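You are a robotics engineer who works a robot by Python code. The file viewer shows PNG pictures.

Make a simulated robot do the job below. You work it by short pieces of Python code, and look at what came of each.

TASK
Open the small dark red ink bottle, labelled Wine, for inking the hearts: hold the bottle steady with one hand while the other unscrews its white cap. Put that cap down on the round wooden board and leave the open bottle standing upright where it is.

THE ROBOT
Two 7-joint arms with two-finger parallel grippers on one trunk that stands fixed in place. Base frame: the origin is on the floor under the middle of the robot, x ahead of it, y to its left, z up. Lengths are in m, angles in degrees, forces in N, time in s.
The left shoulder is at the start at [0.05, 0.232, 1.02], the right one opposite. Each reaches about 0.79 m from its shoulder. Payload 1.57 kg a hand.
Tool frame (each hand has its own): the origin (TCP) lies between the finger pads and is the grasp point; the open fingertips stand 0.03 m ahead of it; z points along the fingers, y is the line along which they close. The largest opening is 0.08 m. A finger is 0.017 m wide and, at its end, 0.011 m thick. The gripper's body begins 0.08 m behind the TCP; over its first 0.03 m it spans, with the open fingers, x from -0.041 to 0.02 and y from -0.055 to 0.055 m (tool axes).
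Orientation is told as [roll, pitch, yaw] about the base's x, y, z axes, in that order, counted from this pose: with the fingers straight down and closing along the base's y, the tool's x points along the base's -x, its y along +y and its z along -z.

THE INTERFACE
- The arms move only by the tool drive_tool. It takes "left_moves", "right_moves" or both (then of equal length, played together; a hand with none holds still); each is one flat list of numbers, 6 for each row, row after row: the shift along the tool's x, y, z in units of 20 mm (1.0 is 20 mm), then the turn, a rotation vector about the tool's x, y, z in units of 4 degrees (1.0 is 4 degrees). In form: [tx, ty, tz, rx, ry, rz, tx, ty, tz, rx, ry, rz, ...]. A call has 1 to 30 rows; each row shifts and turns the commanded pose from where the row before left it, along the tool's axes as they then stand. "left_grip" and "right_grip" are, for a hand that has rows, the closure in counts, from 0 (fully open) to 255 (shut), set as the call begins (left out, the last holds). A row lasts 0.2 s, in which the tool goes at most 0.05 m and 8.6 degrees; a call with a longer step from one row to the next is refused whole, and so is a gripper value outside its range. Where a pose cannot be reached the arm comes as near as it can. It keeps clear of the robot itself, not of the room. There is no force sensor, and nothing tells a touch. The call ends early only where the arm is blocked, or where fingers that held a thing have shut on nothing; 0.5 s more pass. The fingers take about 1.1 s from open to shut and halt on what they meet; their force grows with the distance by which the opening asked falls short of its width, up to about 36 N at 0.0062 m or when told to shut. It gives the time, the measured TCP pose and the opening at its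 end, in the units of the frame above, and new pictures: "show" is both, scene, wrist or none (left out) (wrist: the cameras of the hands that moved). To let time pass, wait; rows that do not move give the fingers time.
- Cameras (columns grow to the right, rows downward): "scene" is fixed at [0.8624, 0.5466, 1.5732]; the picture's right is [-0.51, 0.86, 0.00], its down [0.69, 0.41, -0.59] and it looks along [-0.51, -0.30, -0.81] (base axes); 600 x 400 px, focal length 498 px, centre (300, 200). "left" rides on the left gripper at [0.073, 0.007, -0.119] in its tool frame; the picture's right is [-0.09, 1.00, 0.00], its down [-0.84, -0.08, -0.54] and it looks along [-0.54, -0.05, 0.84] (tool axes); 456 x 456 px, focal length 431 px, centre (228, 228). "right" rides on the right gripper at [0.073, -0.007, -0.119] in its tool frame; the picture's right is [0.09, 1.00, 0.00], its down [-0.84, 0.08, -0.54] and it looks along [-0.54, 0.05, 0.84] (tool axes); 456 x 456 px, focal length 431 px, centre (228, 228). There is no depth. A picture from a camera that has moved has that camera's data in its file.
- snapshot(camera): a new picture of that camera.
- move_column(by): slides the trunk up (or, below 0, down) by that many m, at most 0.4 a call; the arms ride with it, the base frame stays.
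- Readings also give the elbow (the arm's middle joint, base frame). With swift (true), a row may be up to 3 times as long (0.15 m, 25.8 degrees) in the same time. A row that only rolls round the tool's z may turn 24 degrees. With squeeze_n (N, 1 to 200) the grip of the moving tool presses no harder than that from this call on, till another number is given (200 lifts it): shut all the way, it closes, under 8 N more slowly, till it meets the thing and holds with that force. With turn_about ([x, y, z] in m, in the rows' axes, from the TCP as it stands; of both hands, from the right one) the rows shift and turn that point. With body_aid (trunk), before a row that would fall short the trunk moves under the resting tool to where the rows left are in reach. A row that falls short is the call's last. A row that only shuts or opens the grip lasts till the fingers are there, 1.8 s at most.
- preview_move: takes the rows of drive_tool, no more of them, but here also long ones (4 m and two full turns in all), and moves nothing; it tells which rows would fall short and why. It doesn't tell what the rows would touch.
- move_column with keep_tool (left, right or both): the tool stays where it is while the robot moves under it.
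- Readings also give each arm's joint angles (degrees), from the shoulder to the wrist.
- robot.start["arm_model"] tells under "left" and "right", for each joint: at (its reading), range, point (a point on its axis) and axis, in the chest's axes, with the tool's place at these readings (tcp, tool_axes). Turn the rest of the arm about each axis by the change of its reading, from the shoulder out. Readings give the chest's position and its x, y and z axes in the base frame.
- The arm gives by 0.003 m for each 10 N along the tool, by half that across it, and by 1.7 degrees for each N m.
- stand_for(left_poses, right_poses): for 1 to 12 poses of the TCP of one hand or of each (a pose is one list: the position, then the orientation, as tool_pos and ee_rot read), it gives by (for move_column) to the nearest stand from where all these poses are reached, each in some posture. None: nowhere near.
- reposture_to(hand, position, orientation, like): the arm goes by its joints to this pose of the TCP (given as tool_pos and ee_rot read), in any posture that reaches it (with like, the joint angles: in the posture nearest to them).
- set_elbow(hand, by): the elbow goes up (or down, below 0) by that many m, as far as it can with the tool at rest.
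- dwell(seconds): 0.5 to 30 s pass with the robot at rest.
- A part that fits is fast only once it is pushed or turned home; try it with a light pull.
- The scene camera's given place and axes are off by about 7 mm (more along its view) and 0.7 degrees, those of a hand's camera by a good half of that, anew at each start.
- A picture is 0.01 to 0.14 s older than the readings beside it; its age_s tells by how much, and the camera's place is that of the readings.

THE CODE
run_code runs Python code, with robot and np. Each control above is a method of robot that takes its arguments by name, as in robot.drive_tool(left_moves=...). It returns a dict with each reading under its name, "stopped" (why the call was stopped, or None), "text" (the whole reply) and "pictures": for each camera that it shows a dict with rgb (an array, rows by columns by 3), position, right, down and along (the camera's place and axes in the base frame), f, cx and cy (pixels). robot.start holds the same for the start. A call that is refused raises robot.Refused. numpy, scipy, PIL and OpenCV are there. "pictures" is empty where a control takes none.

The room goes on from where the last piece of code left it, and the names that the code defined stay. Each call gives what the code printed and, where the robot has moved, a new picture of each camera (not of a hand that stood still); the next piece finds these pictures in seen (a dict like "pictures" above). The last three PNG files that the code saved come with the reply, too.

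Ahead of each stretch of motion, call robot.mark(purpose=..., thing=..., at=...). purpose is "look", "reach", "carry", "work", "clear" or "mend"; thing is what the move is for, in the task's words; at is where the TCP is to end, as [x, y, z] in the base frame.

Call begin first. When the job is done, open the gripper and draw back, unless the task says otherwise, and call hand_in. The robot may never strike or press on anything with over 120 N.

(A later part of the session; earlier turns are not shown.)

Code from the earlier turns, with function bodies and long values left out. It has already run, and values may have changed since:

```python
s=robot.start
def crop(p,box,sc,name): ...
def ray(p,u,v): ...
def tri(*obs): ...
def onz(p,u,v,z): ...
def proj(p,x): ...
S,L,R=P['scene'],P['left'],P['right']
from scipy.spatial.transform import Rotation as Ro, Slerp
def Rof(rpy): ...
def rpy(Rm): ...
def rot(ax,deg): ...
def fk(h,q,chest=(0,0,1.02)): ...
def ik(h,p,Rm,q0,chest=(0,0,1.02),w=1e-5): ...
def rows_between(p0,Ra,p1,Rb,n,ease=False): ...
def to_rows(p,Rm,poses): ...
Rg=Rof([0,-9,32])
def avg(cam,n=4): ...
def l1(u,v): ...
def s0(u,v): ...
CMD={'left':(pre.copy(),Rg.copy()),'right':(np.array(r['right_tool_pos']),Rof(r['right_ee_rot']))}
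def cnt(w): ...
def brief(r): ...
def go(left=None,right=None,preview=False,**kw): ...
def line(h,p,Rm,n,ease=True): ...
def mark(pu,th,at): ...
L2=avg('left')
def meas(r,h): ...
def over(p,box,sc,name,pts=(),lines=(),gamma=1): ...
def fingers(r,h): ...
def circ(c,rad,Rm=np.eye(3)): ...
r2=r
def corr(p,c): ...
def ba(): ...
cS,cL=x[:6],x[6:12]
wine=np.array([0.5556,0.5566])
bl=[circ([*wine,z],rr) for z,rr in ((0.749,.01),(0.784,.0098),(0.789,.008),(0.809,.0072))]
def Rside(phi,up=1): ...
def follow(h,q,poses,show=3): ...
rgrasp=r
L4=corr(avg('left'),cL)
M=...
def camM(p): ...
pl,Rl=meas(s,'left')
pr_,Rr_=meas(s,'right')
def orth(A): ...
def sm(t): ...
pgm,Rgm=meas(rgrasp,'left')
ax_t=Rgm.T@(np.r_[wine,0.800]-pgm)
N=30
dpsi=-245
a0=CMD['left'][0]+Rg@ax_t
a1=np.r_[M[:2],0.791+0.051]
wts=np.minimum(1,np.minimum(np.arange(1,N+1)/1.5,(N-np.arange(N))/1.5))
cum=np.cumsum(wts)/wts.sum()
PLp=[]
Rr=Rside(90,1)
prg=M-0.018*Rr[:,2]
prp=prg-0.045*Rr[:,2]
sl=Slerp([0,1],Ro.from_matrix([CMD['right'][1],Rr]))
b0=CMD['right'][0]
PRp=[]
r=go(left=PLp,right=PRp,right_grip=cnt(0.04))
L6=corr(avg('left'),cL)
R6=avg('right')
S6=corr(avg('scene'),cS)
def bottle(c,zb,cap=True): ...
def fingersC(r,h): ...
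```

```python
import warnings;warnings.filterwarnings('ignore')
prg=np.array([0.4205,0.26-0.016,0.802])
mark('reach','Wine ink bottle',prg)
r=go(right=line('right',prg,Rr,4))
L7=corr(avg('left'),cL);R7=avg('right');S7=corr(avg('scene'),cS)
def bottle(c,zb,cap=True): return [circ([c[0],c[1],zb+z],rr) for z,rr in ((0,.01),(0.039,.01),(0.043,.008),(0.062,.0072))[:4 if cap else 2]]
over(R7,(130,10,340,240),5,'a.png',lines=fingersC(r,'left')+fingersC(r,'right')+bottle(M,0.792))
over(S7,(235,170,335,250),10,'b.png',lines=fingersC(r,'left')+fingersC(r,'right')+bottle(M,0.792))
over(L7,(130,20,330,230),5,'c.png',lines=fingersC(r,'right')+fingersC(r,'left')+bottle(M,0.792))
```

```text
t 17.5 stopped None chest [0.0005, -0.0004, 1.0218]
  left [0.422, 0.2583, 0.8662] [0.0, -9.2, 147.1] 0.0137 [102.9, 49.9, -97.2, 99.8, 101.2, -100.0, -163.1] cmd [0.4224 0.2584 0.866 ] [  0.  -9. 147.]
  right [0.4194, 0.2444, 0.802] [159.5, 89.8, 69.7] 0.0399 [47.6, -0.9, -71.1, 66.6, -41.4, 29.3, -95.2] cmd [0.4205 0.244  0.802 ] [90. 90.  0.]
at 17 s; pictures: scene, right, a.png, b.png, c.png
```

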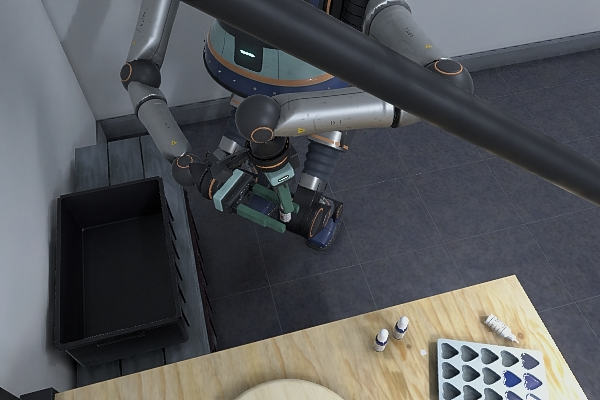

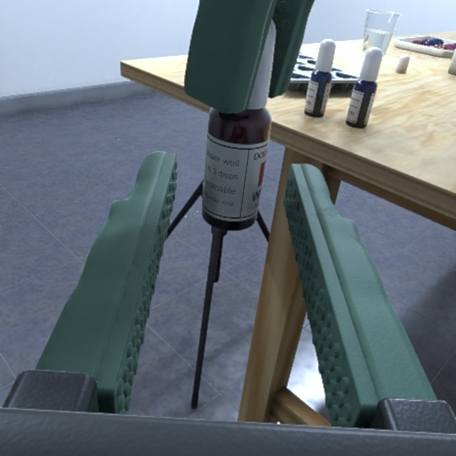

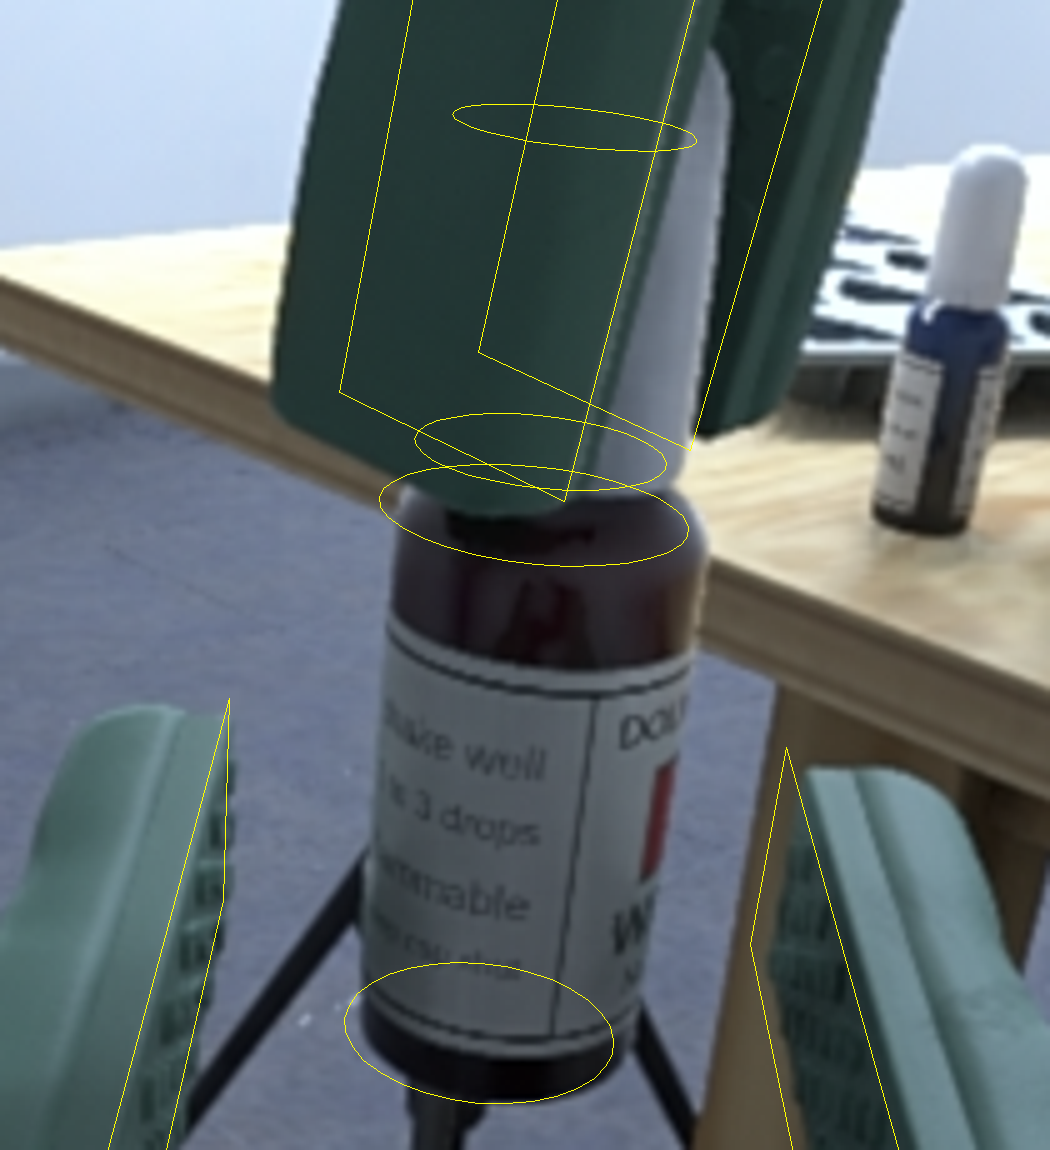

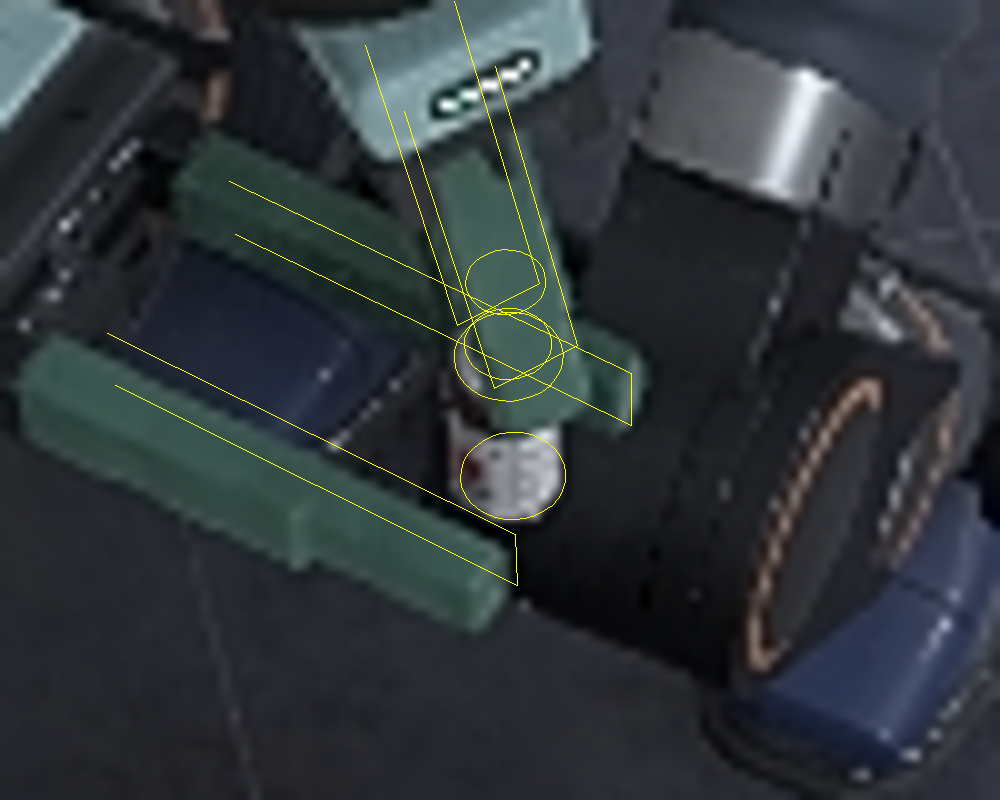

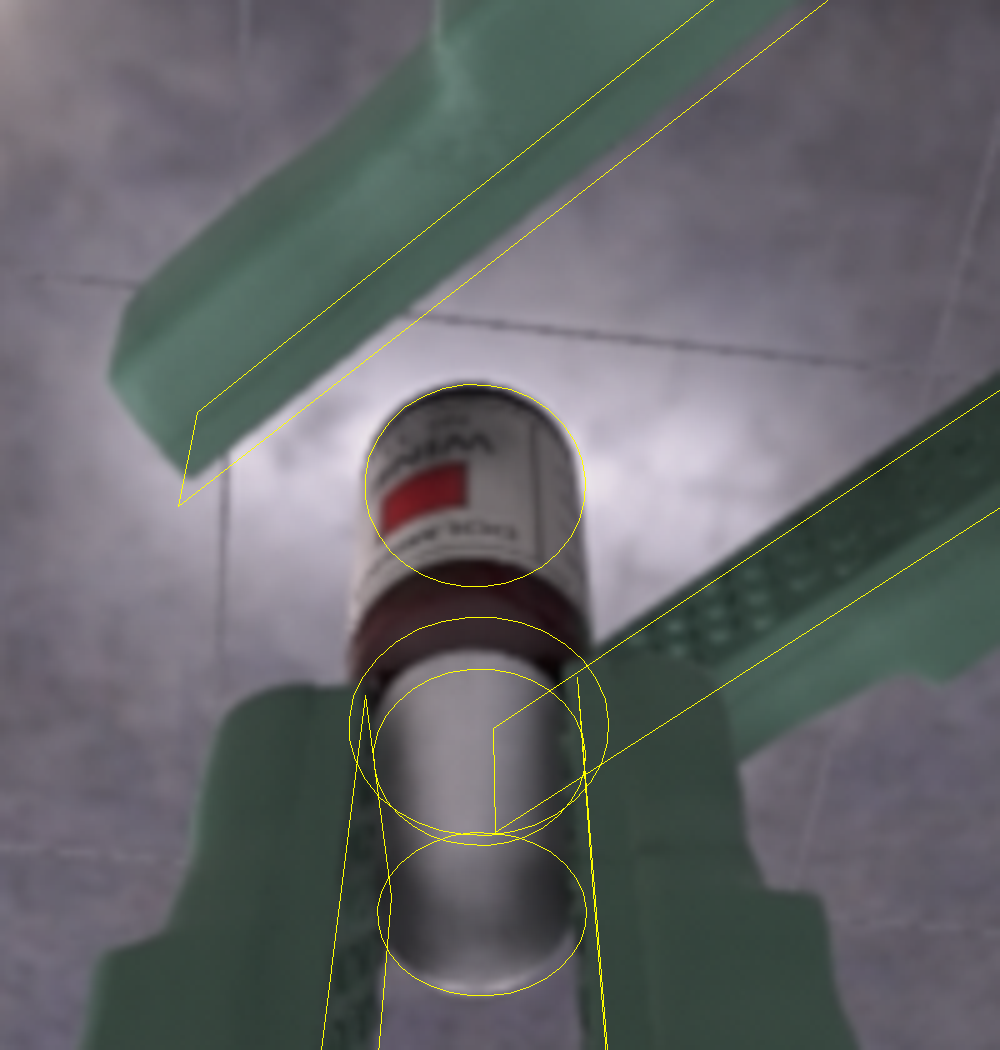

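```python
r=go(right=[CMD['right']],right_grip=255,squeeze_n=28)
R8=avg('right');L8=corr(avg('left'),cL)
over(R8,(130,10,340,240),4,'a.png')
Rs=CMD['left'][1].copy();TH=0.;PITCH=0.0025
def cone(th,dz=0):
    Rm=rot([0,0,1],th)@Rs
    return (a1+[0,0,PITCH*th/360+dz]-Rm@ax_t,Rm)
if 0.015<r['right_opening']<0.022:
    mark('work','white cap of the Wine ink bottle',cone(328)[0])
    ths=[4,10,18,26,34,42,50,58,66,74,82,90]
    r=go(left=[cone(t) for t in ths]);TH=90
    R9=avg('right');L9=corr(avg('left'),cL)
    over(R9,(130,10,340,240),4,'b.png');over(L9,(150,70,310,230),6,'c.png')
```

```text
t 18.6 stopped None chest [0.0005, -0.0003, 1.0218]
  left [0.4221, 0.2583, 0.8662] [0.0, -9.1, 147.1] 0.0137 [102.9, 49.9, -97.2, 99.8, 101.2, -99.9, -163.1] cmd [0.4224 0.2584 0.866 ] [  0.  -9. 147.]
  right [0.4192, 0.2445, 0.8019] [158.7, 89.8, 68.9] 0.0183 [47.6, -0.9, -71.2, 66.6, -41.4, 29.2, -95.2] cmd [0.4205 0.244  0.802 ] [90. 90.  0.]
t 21.5 stopped None chest [0.0005, -0.0003, 1.0215]
  left [0.4222, 0.2616, 0.8667] [0.0, -9.0, -123.1] 0.0137 [105.7, 57.7, -100.1, 101.5, 107.6, -90.0, -79.7] cmd [0.4216 0.2624 0.8666] [   0.   -9. -123.]
  right [0.4191, 0.2447, 0.8024] [156.6, 89.7, 66.9] 0.0183 [47.6, -0.9, -71.2, 66.7, -41.4, 29.2, -95.1] cmd [0.4205 0.244  0.802 ] [90. 90.  0.]
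at 21 s; pictures: scene, right, left, a.png, b.png, c.png
```

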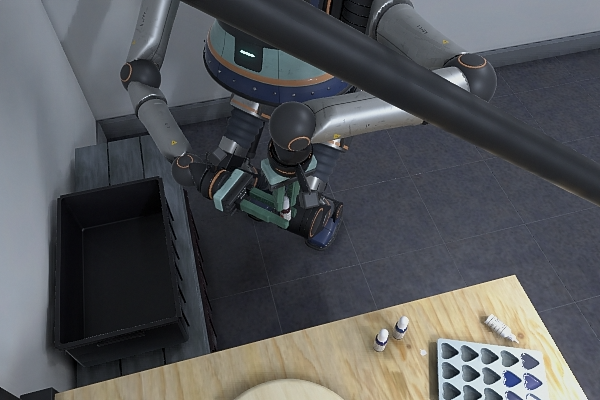

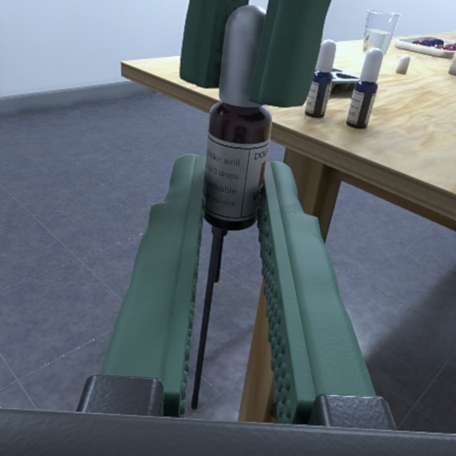

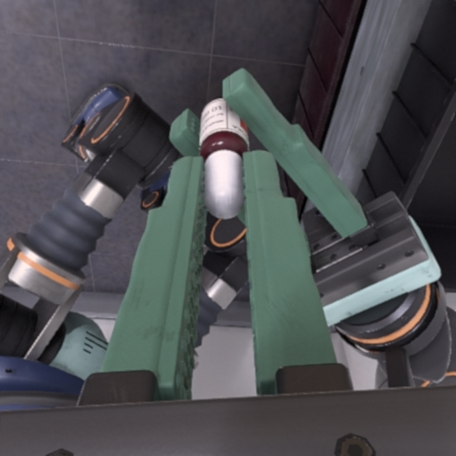

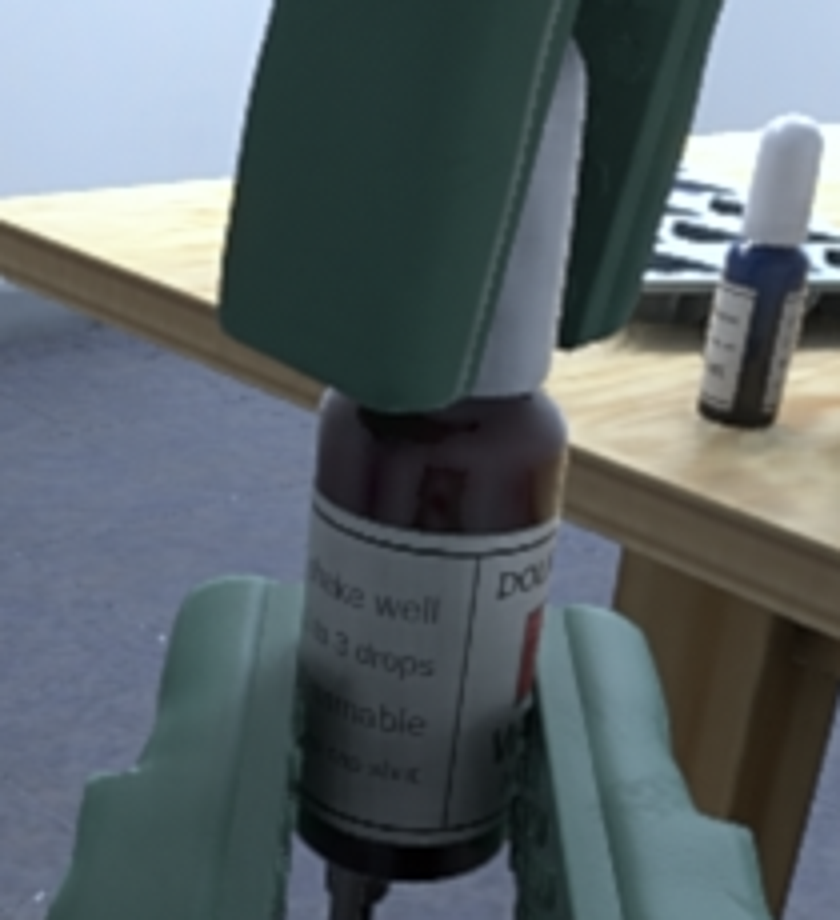

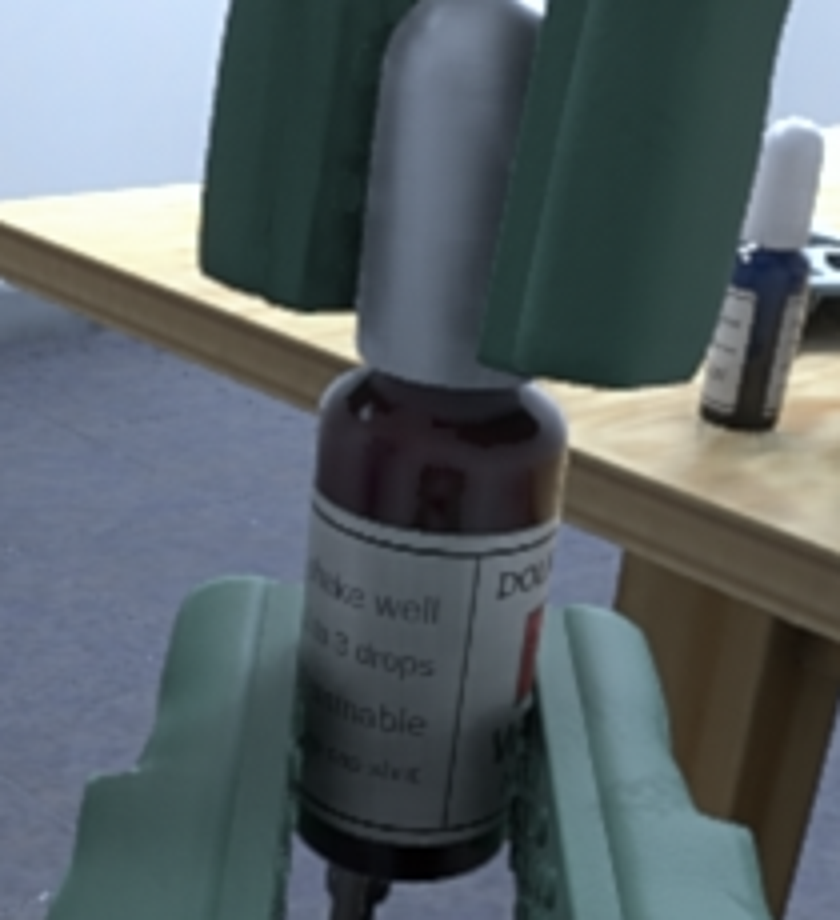

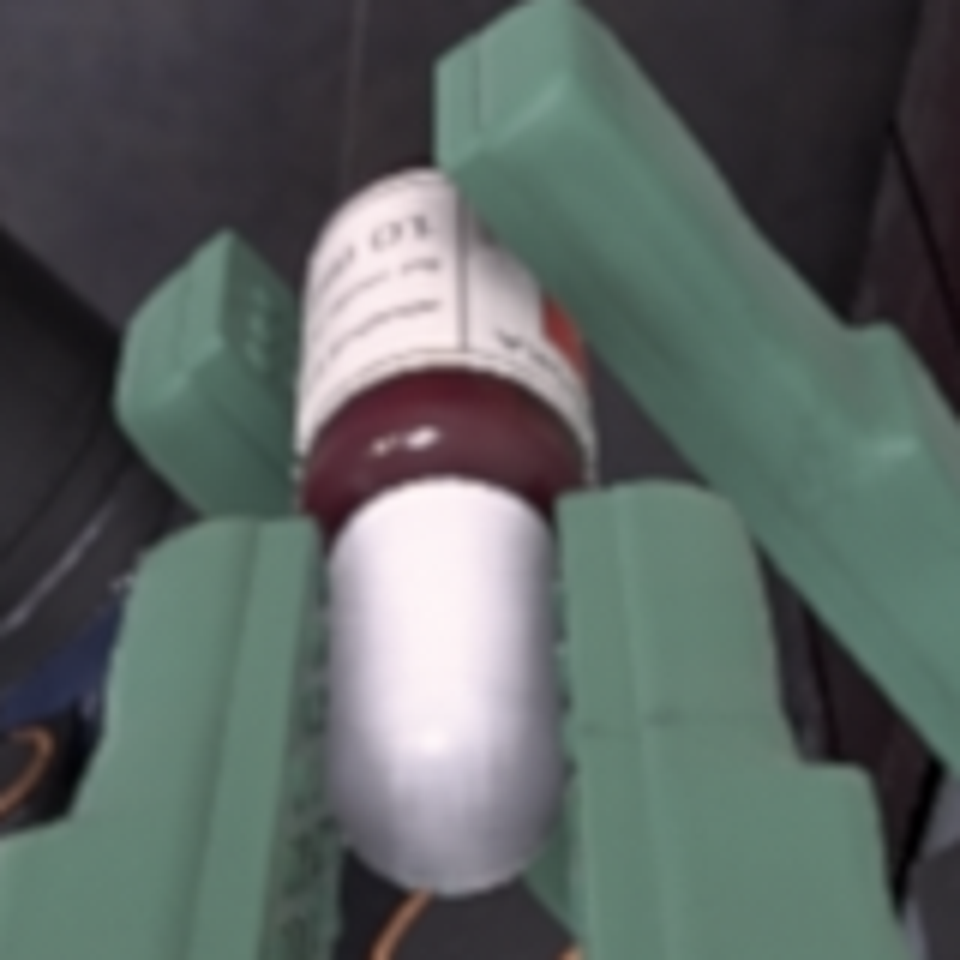

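```python
ths=np.linspace(90,326,30)[1:]
ps=[cone(t,0.002*sm((t-280)/46)) for t in ths]
q=follow('left',r['left_joint angles'],ps,7)
pv=robot.preview_move(left_moves=to_rows(*CMD['left'],ps))['text'];print(pv)
if 'every row' in pv:
    r=go(left=ps);TH=326
    R10=avg('right');L10=corr(avg('left'),cL)
    over(R10,(130,10,340,240),4,'b.png');over(L10,(150,70,310,230),6,'c.png')
```

```text
0 [ 106.   59. -100.  103.  107.  -89.  -72.] 0.0 [0.2142 0.4734 1.0636]
   7 [ 110.   63. -103.  111.  101.  -82.  -11.] 0.0 [0.1932 0.486  1.0663]
   14 [ 113.   61. -107.  116.   95.  -83.   53.] 0.0 [0.2004 0.4792 1.0787]
   21 [ 115.   53. -110.  113.   96.  -89.  113.] 0.0 [0.2265 0.4565 1.095 ]
   28 [ 116.   48. -112.  104.  103.  -92.  165.] 0.0 [0.2435 0.4385 1.1043]
every row is in reach
t 27.7 stopped None chest [0.0005, -0.0003, 1.0218]
  left [0.4219, 0.2579, 0.8705] [0.1, -8.8, 113.2] 0.0137 [113.8, 48.6, -110.0, 103.9, 102.6, -93.4, 165.1] cmd [0.4211 0.2574 0.8703] [ -0.  -9. 113.]
  right [0.4196, 0.2434, 0.8052] [174.7, 89.6, 85.0] 0.0183 [47.7, -1.0, -71.1, 66.7, -41.3, 29.2, -95.0] cmd [0.4205 0.244  0.802 ] [90. 90.  0.]
at 28 s; pictures: scene, right, left, b.png, c.png
```

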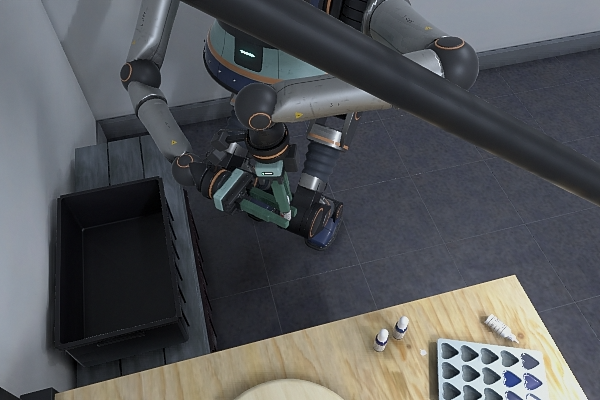

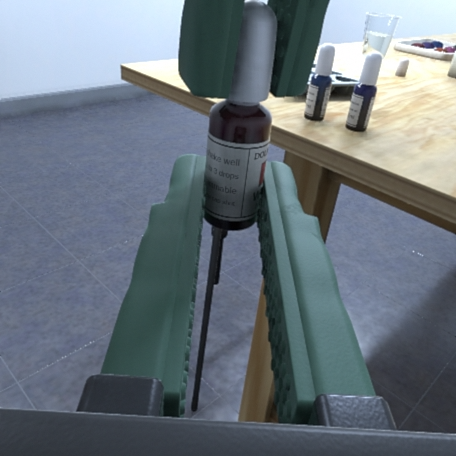

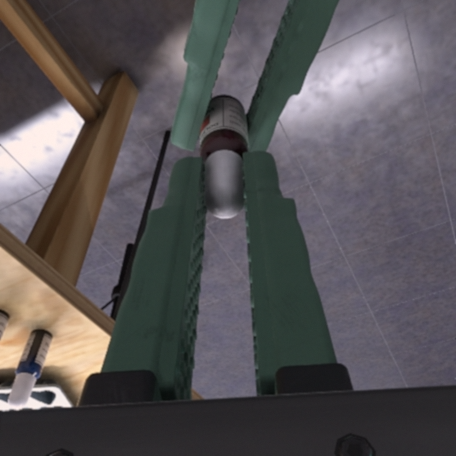

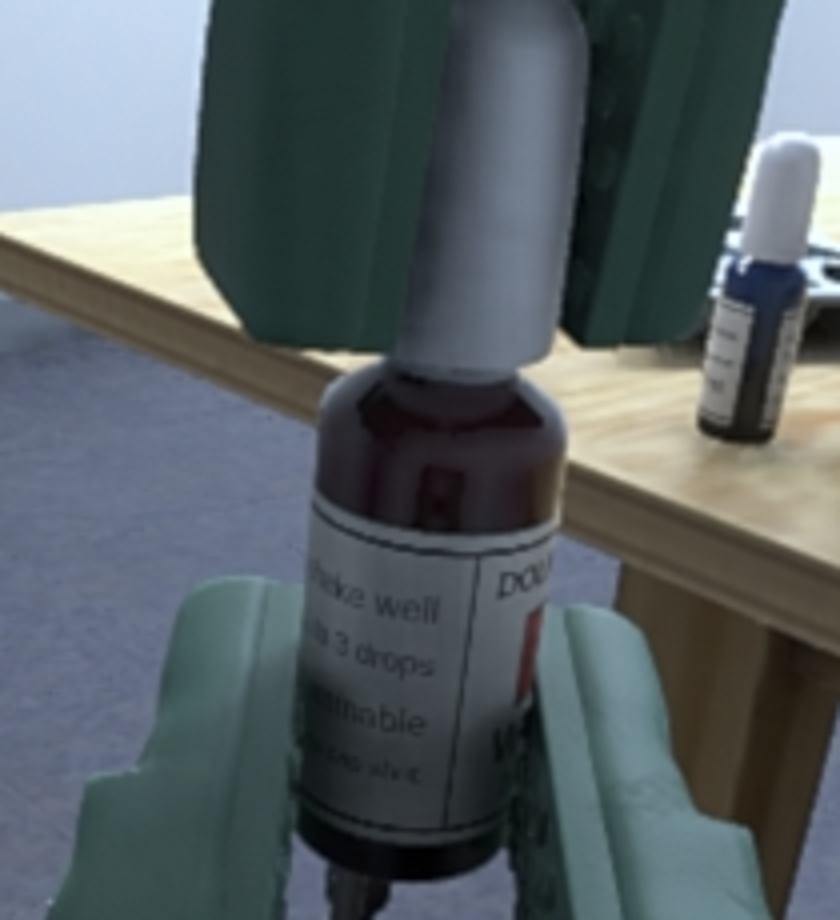

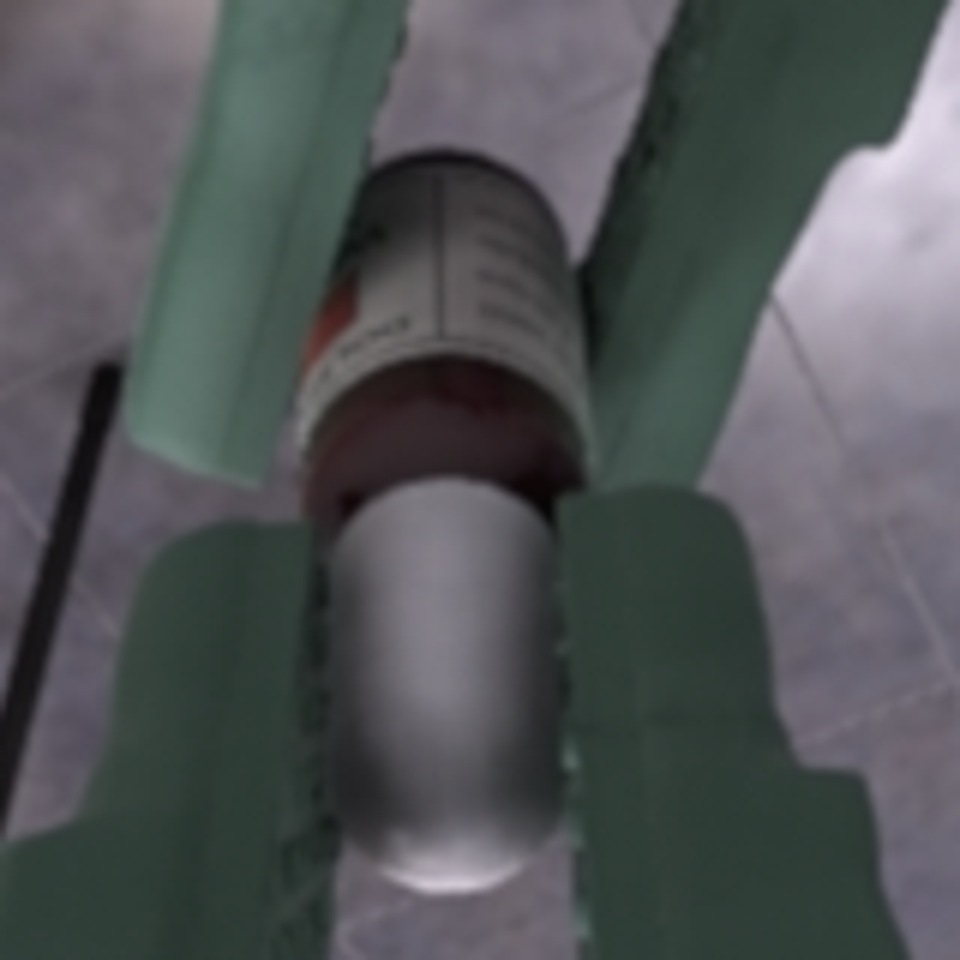

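```python
print(R8['position'],R9['position'],R10['position'])
TILT=28;ax2=np.array([0,0,0.023]);zc=0.792+0.0425+0.002
a2=np.array([0.4198,0.2600,zc+0.013]);PITCH=0.0022
def cone2(psi,dz=0):
    Rm=Rof([0,-TILT,psi]);return (a2+[0,0,PITCH*(psi-psi0)/360+dz]-Rm@ax2,Rm)
def regrasp(tgt,approx):
    p,Rm=CMD['left'];z0=Rm[:,2];z1=tgt[1][:,2]
    sw=rot(np.cross(z0,z1),np.degrees(np.arccos(z0@z1)))
    Rmid=sw.T@tgt[1];ang=np.degrees(Ro.from_matrix(Rm.T@Rmid).as_rotvec()[2])
    ang+=360*round((approx-ang)/360);n=int(np.ceil(abs(ang)/23.5))
    ps=[(p,Rm@rot([0,0,1],ang*(i+1)/n)) for i in range(n)]
    print('roll',ang,n,'swing',np.degrees(np.arccos(z0@z1)))
    return ps+rows_between(p,Rmid,*tgt,int(np.ceil(np.degrees(np.arccos(z0@z1))/7)))
for psi0 in (-205,-190):
    ps=regrasp(cone2(psi0),113-psi0)
    q=follow('left',r['left_joint angles'],ps,30)
    ps2=[cone2(t) for t in np.linspace(psi0,105,12)[1:]]
    follow('left',q,ps2,1)
    go(left=ps+ps2,preview=True)
over(R10,(130,0,340,230),5,'a.png',lines=fingersC(r,'left')+[circ([*M[:2],zc+0.002],.008)])
over(seen['scene'],(170,90,330,240),7,'b.png',gamma=0.6)
```

```text
[0.4134 0.1234 0.8739] [0.4133 0.1236 0.8744] [0.4145 0.123  0.8764]
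roll 319.4828839685276 14 swing 22.080787033445553
   17 [ 100.   37.  -99.   80.  107. -115. -161.] 0.0 [0.2952 0.3914 1.0604]
   0 [ 100.   41.  -99.   76.  115. -111. -139.] 0.0 [0.2824 0.4105 1.0561]
   1 [ 100.   49.  -99.   79.  122. -103. -116.] 0.0 [0.2558 0.4411 1.053 ]
   2 [101.  59. -99.  88. 124. -91. -91.] 0.0 [0.216  0.4743 1.0499]
   3 [ 103.   69. -100.  101.  120.  -78.  -63.] 0.0 [0.1705 0.5004 1.0452]
   4 [ 106.   77. -100.  114.  108.  -68.  -29.] 0.0 [0.1334 0.5146 1.0395]
   5 [ 107.   79. -100.  126.   91.  -66.   12.] 0.0 [0.122  0.5178 1.0381]
   6 [ 107.   74. -100.  133.   75.  -74.   54.] 0.0 [0.1483 0.5091 1.047 ]
   7 [ 107.   62. -101.  133.   71.  -88.   91.] 0.0 [0.2004 0.4824 1.0633]
   8 [ 107.   50. -101.  125.   76. -100.  121.] 0.0 [0.247  0.4448 1.0755]
   9 [ 105.   42. -101.  112.   84. -108.  144.] 0.0 [0.2762 0.4126 1.0782]
   10 [ 104.   37. -101.   99.   93. -113.  164.] 0.0 [0.2915 0.3927 1.0748]
every row is in reach
roll 304.86570981673685 13 swing 24.20614194235122
   16 [  99.   39.  -98.   77.  111. -114. -149.] 0.0 [0.2901 0.4001 1.0552]
   0 [  99.   45.  -97.   77.  118. -108. -128.] 0.0 [0.2715 0.4245 1.0518]
   1 [  99.   53.  -97.   83.  123.  -99. -105.] 0.0 [0.24   0.4561 1.0491]
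   2 [101.  63. -98.  93. 123. -87. -80.] 0.0 [0.1986 0.4858 1.0459]
   3 [103.  72. -99. 105. 117. -75. -52.] 0.0 [0.1563 0.5066 1.0413]
   4 [105.  78. -99. 118. 103. -67. -18.] 0.0 [0.1268 0.5166 1.037 ]
   5 [106.  79. -99. 128.  86. -67.  22.] 0.0 [0.1249 0.517  1.0379]
   6 [106.  72. -99. 134.  74. -77.  62.] 0.0 [0.1576 0.5055 1.0478]
   7 [106.  60. -99. 132.  71. -91.  96.] 0.0 [0.2085 0.4774 1.0626]
   8 [ 106.   49. -100.  124.   76. -102.  123.] 0.0 [0.2512 0.4417 1.0724]
   9 [ 104.   41. -100.  112.   84. -109.  145.] 0.0 [0.2778 0.4119 1.074 ]
   10 [ 103.   37. -100.   99.   92. -114.  164.] 0.0 [0.292  0.3933 1.0707]
every row is in reach
at 28 s; pictures: scene, a.png, b.png
```

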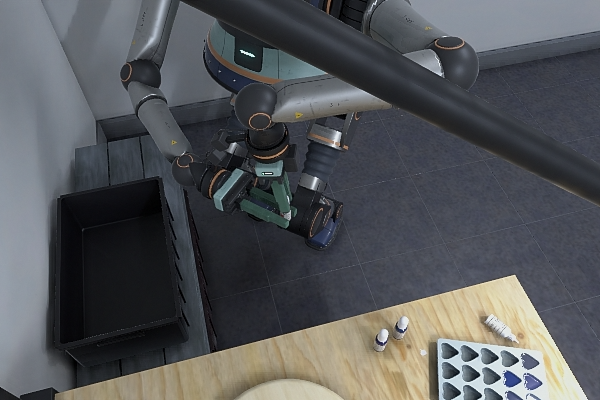

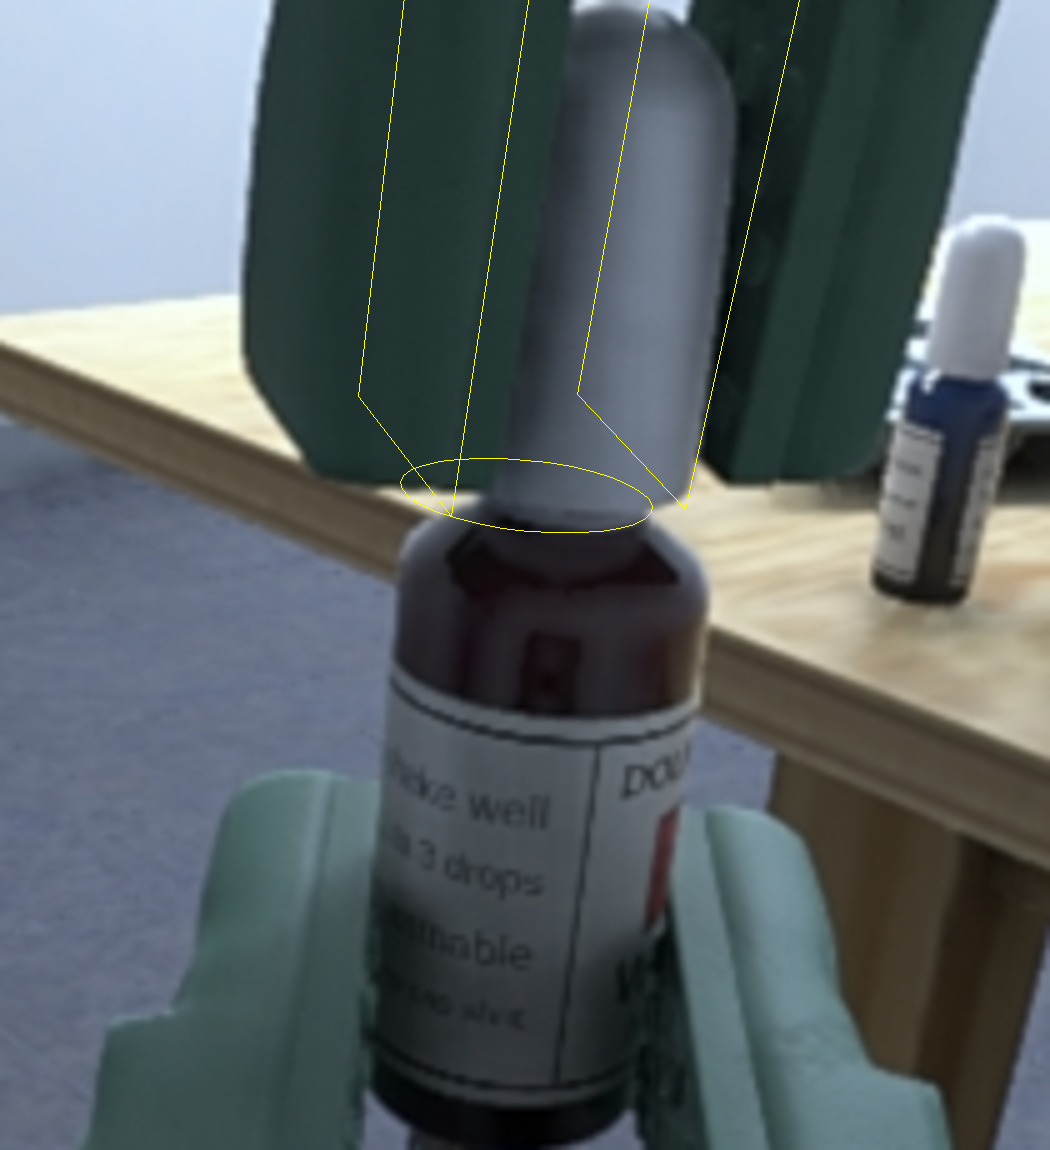

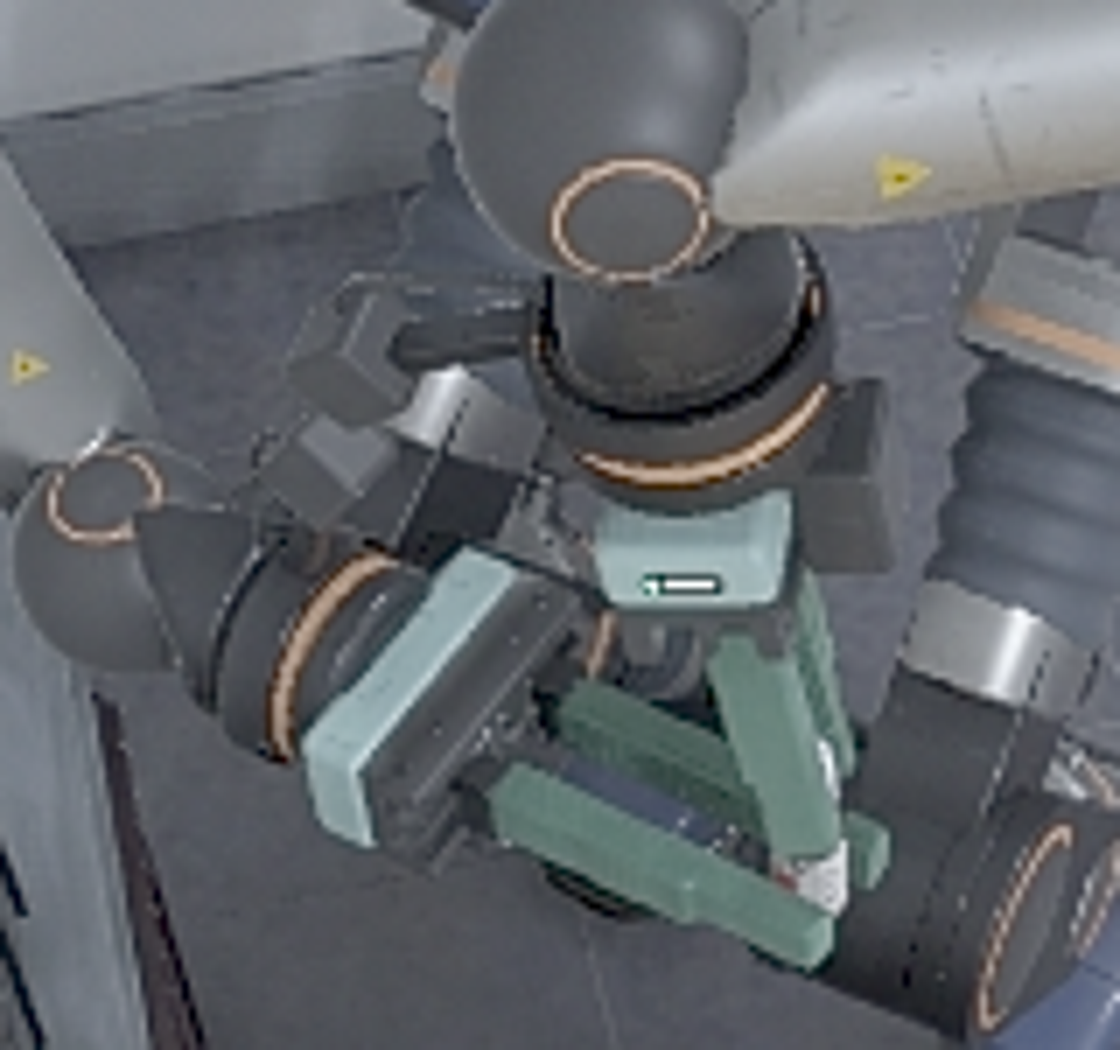

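```python
psi0=-195
azb=18.4;capxy=np.array([0.05,0.232])+0.68*np.array([np.cos(np.radians(azb)),np.sin(np.radians(azb))])
Rb=Rof([0,-TILT,azb]);pb=np.r_[capxy,0.77+0.013]-Rb@ax2
pv=robot.preview_move(left_moves=to_rows(*CMD['left'],line('left',pb+[0,0,0.03],Rb,12)+[(pb,Rb)]))['text'];print(capxy,pv)
if 'every row' in pv:
    mark('work','white cap of the Wine ink bottle',cone2(psi0)[0])
    r=go(left=[CMD['left']],left_grip=cnt(0.036))
    if r['left_opening']>0.03:
        r=go(left=regrasp(cone2(psi0),113-psi0))
        R11=avg('right');L11=corr(avg('left'),cL)
        over(R11,(110,0,360,230),4,'a.png',lines=fingersC(r,'left')+[circ([*M[:2],zc],.008)])
        over(L11,(130,70,330,260),5,'b.png',lines=fingersC(r,'left')+[circ([*M[:2],zc],.008),circ([*M[:2],zc+.02],.0072)])
```

```text
[0.6952 0.4466] every row is in reach
t 28.4 stopped None chest [0.0005, -0.0003, 1.0218]
  left [0.4209, 0.2589, 0.8717] [0.1, -8.9, 113.1] 0.0364 [114.0, 48.6, -109.8, 103.8, 102.6, -93.6, 164.9] cmd [0.4211 0.2574 0.8703] [ -0.  -9. 113.]
  right [0.4204, 0.2429, 0.8018] [158.2, 89.8, 68.5] 0.0183 [47.5, -0.8, -71.2, 66.6, -41.4, 29.2, -95.2] cmd [0.4205 0.244  0.802 ] [90. 90.  0.]
roll 309.7506163879687 14 swing 23.466628788232125
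t 32.5 stopped None chest [0.0004, -0.0004, 1.022]
  left [0.4302, 0.2567, 0.8712] [0.3, -27.8, 164.6] 0.0364 [103.8, 37.1, -105.4, 77.7, 113.9, -111.0, -155.0] cmd [0.4302 0.2572 0.8698] [  0. -28. 165.]
  right [0.4197, 0.2431, 0.8021] [153.3, 89.8, 63.4] 0.0183 [47.5, -0.9, -71.1, 66.6, -41.4, 29.3, -95.2] cmd [0.4205 0.244  0.802 ] [90. 90.  0.]
at 32 s; pictures: scene, right, left, a.png, b.png
```

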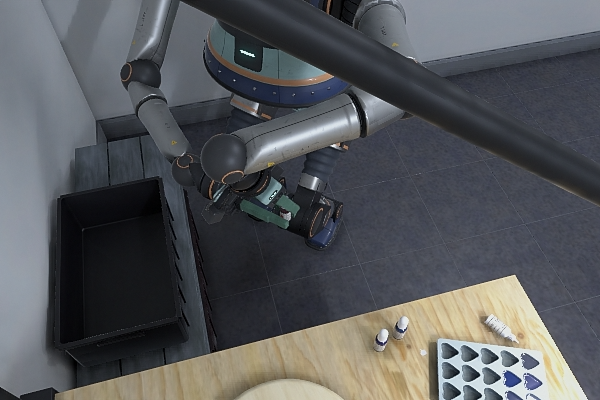

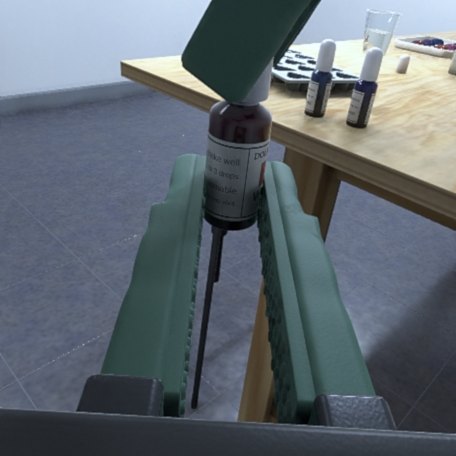

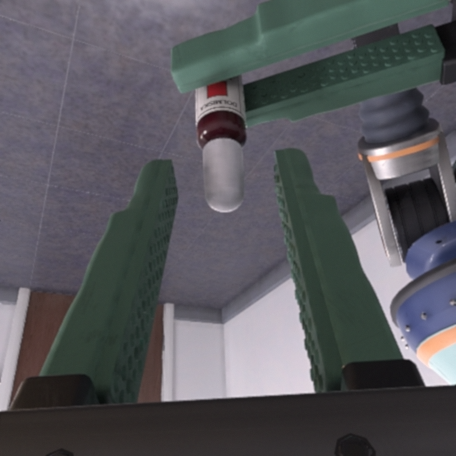

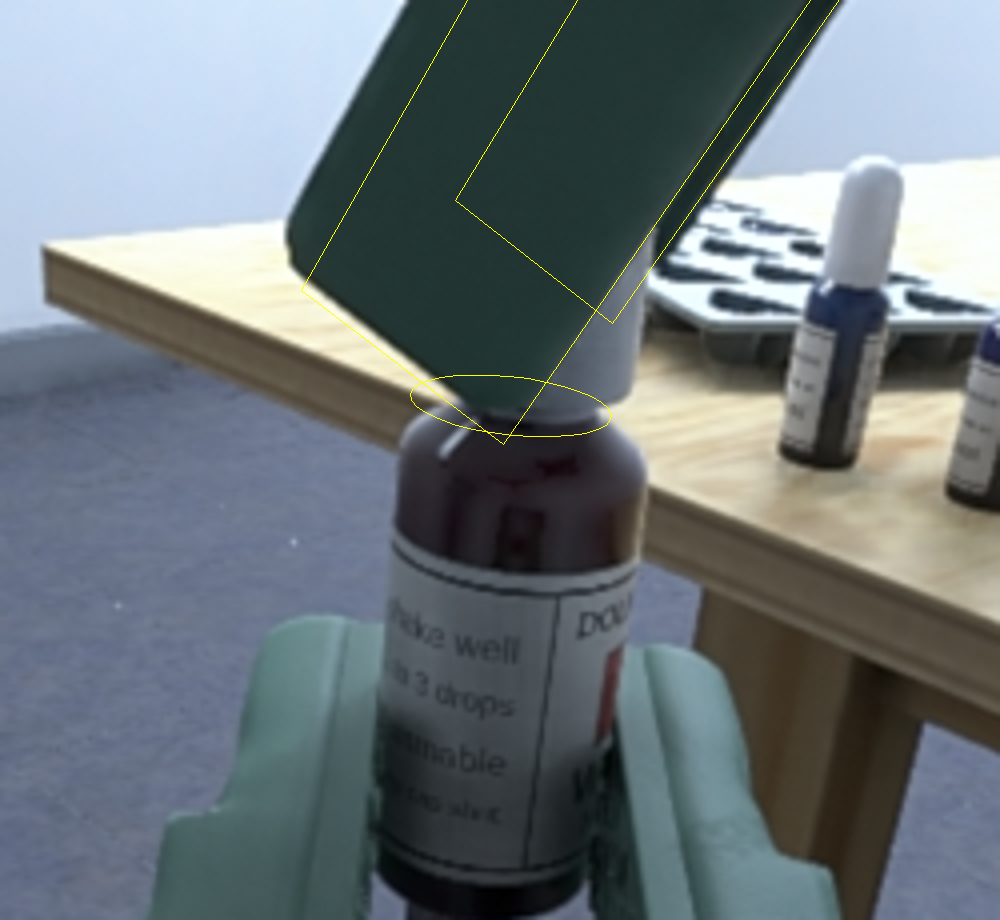

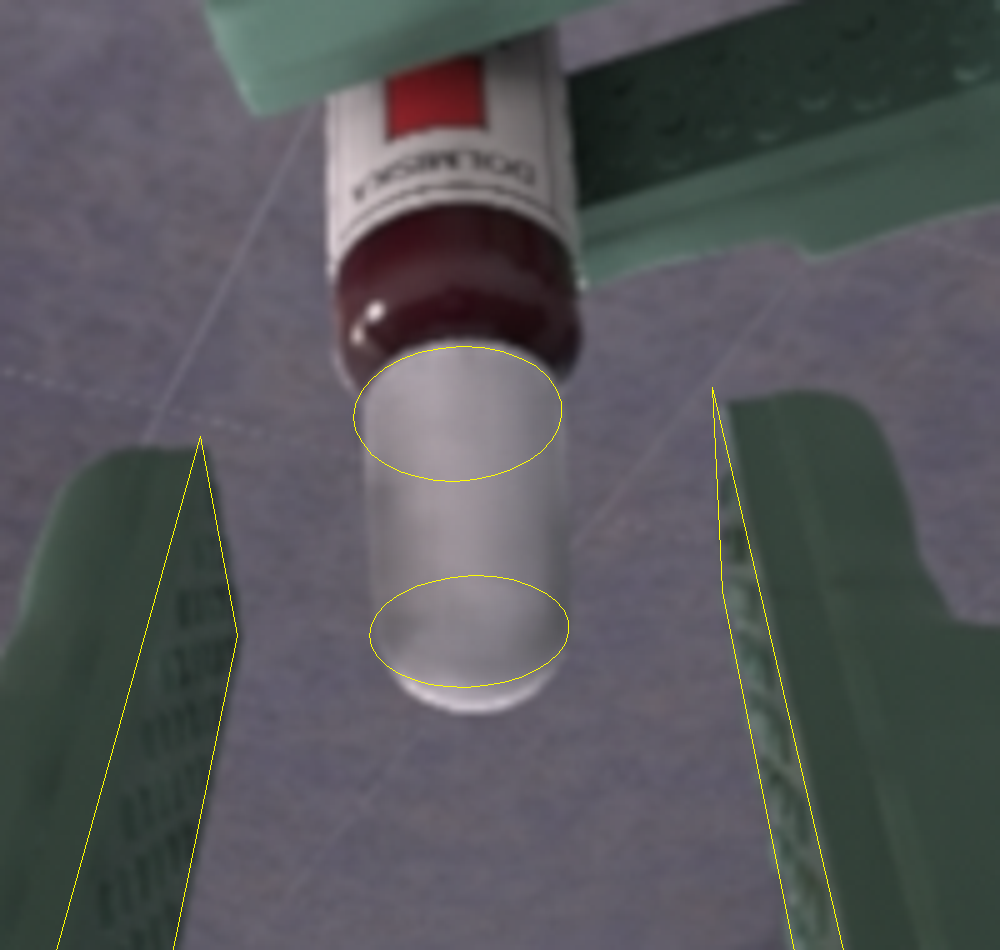

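```python
r=go(left=[CMD['left']],left_grip=255,squeeze_n=32)
L12=corr(avg('left'),cL);over(L12,(150,70,310,230),5,'a.png')
if 0.011<r['left_opening']<0.017:
    mark('work','white cap of the Wine ink bottle',cone2(-60)[0])
    dl=np.r_[3,np.linspace(9,133,17),137]
    r=go(left=[cone2(psi0+d,0.001*sm(d/137)) for d in dl])
    R13=avg('right');L13=corr(avg('left'),cL)
    over(R13,(130,0,340,230),4,'b.png');over(L13,(150,70,310,230),5,'c.png');print(R11['position'],R13['position'])
```

```text
t 33.6 stopped None chest [0.0005, -0.0003, 1.022]
  left [0.4299, 0.2572, 0.8714] [0.3, -27.8, 164.6] 0.0137 [103.8, 37.1, -105.3, 77.6, 113.9, -111.2, -155.0] cmd [0.4302 0.2572 0.8698] [  0. -28. 165.]
  right [0.4198, 0.2431, 0.8018] [158.2, 89.8, 68.4] 0.0183 [47.5, -0.9, -71.1, 66.6, -41.4, 29.3, -95.2] cmd [0.4205 0.244  0.802 ] [90. 90.  0.]
t 37.9 stopped None chest [0.0003, 0.0005, 1.0203]
  left [0.4145, 0.2701, 0.8727] [-0.1, -28.4, -58.1] 0.0136 [113.1, 77.8, -108.0, 116.8, 106.7, -65.5, -21.9] cmd [0.4141 0.2692 0.8716] [  0. -28. -58.]
  right [0.4194, 0.2448, 0.8021] [126.3, 89.8, 36.5] 0.0183 [47.8, -0.9, -71.3, 66.7, -41.5, 29.0, -94.9] cmd [0.4205 0.244  0.802 ] [90. 90.  0.]
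[0.4138 0.1237 0.8755] [0.4123 0.1252 0.8752]
at 38 s; pictures: scene, right, left, a.png, b.png, c.png
```

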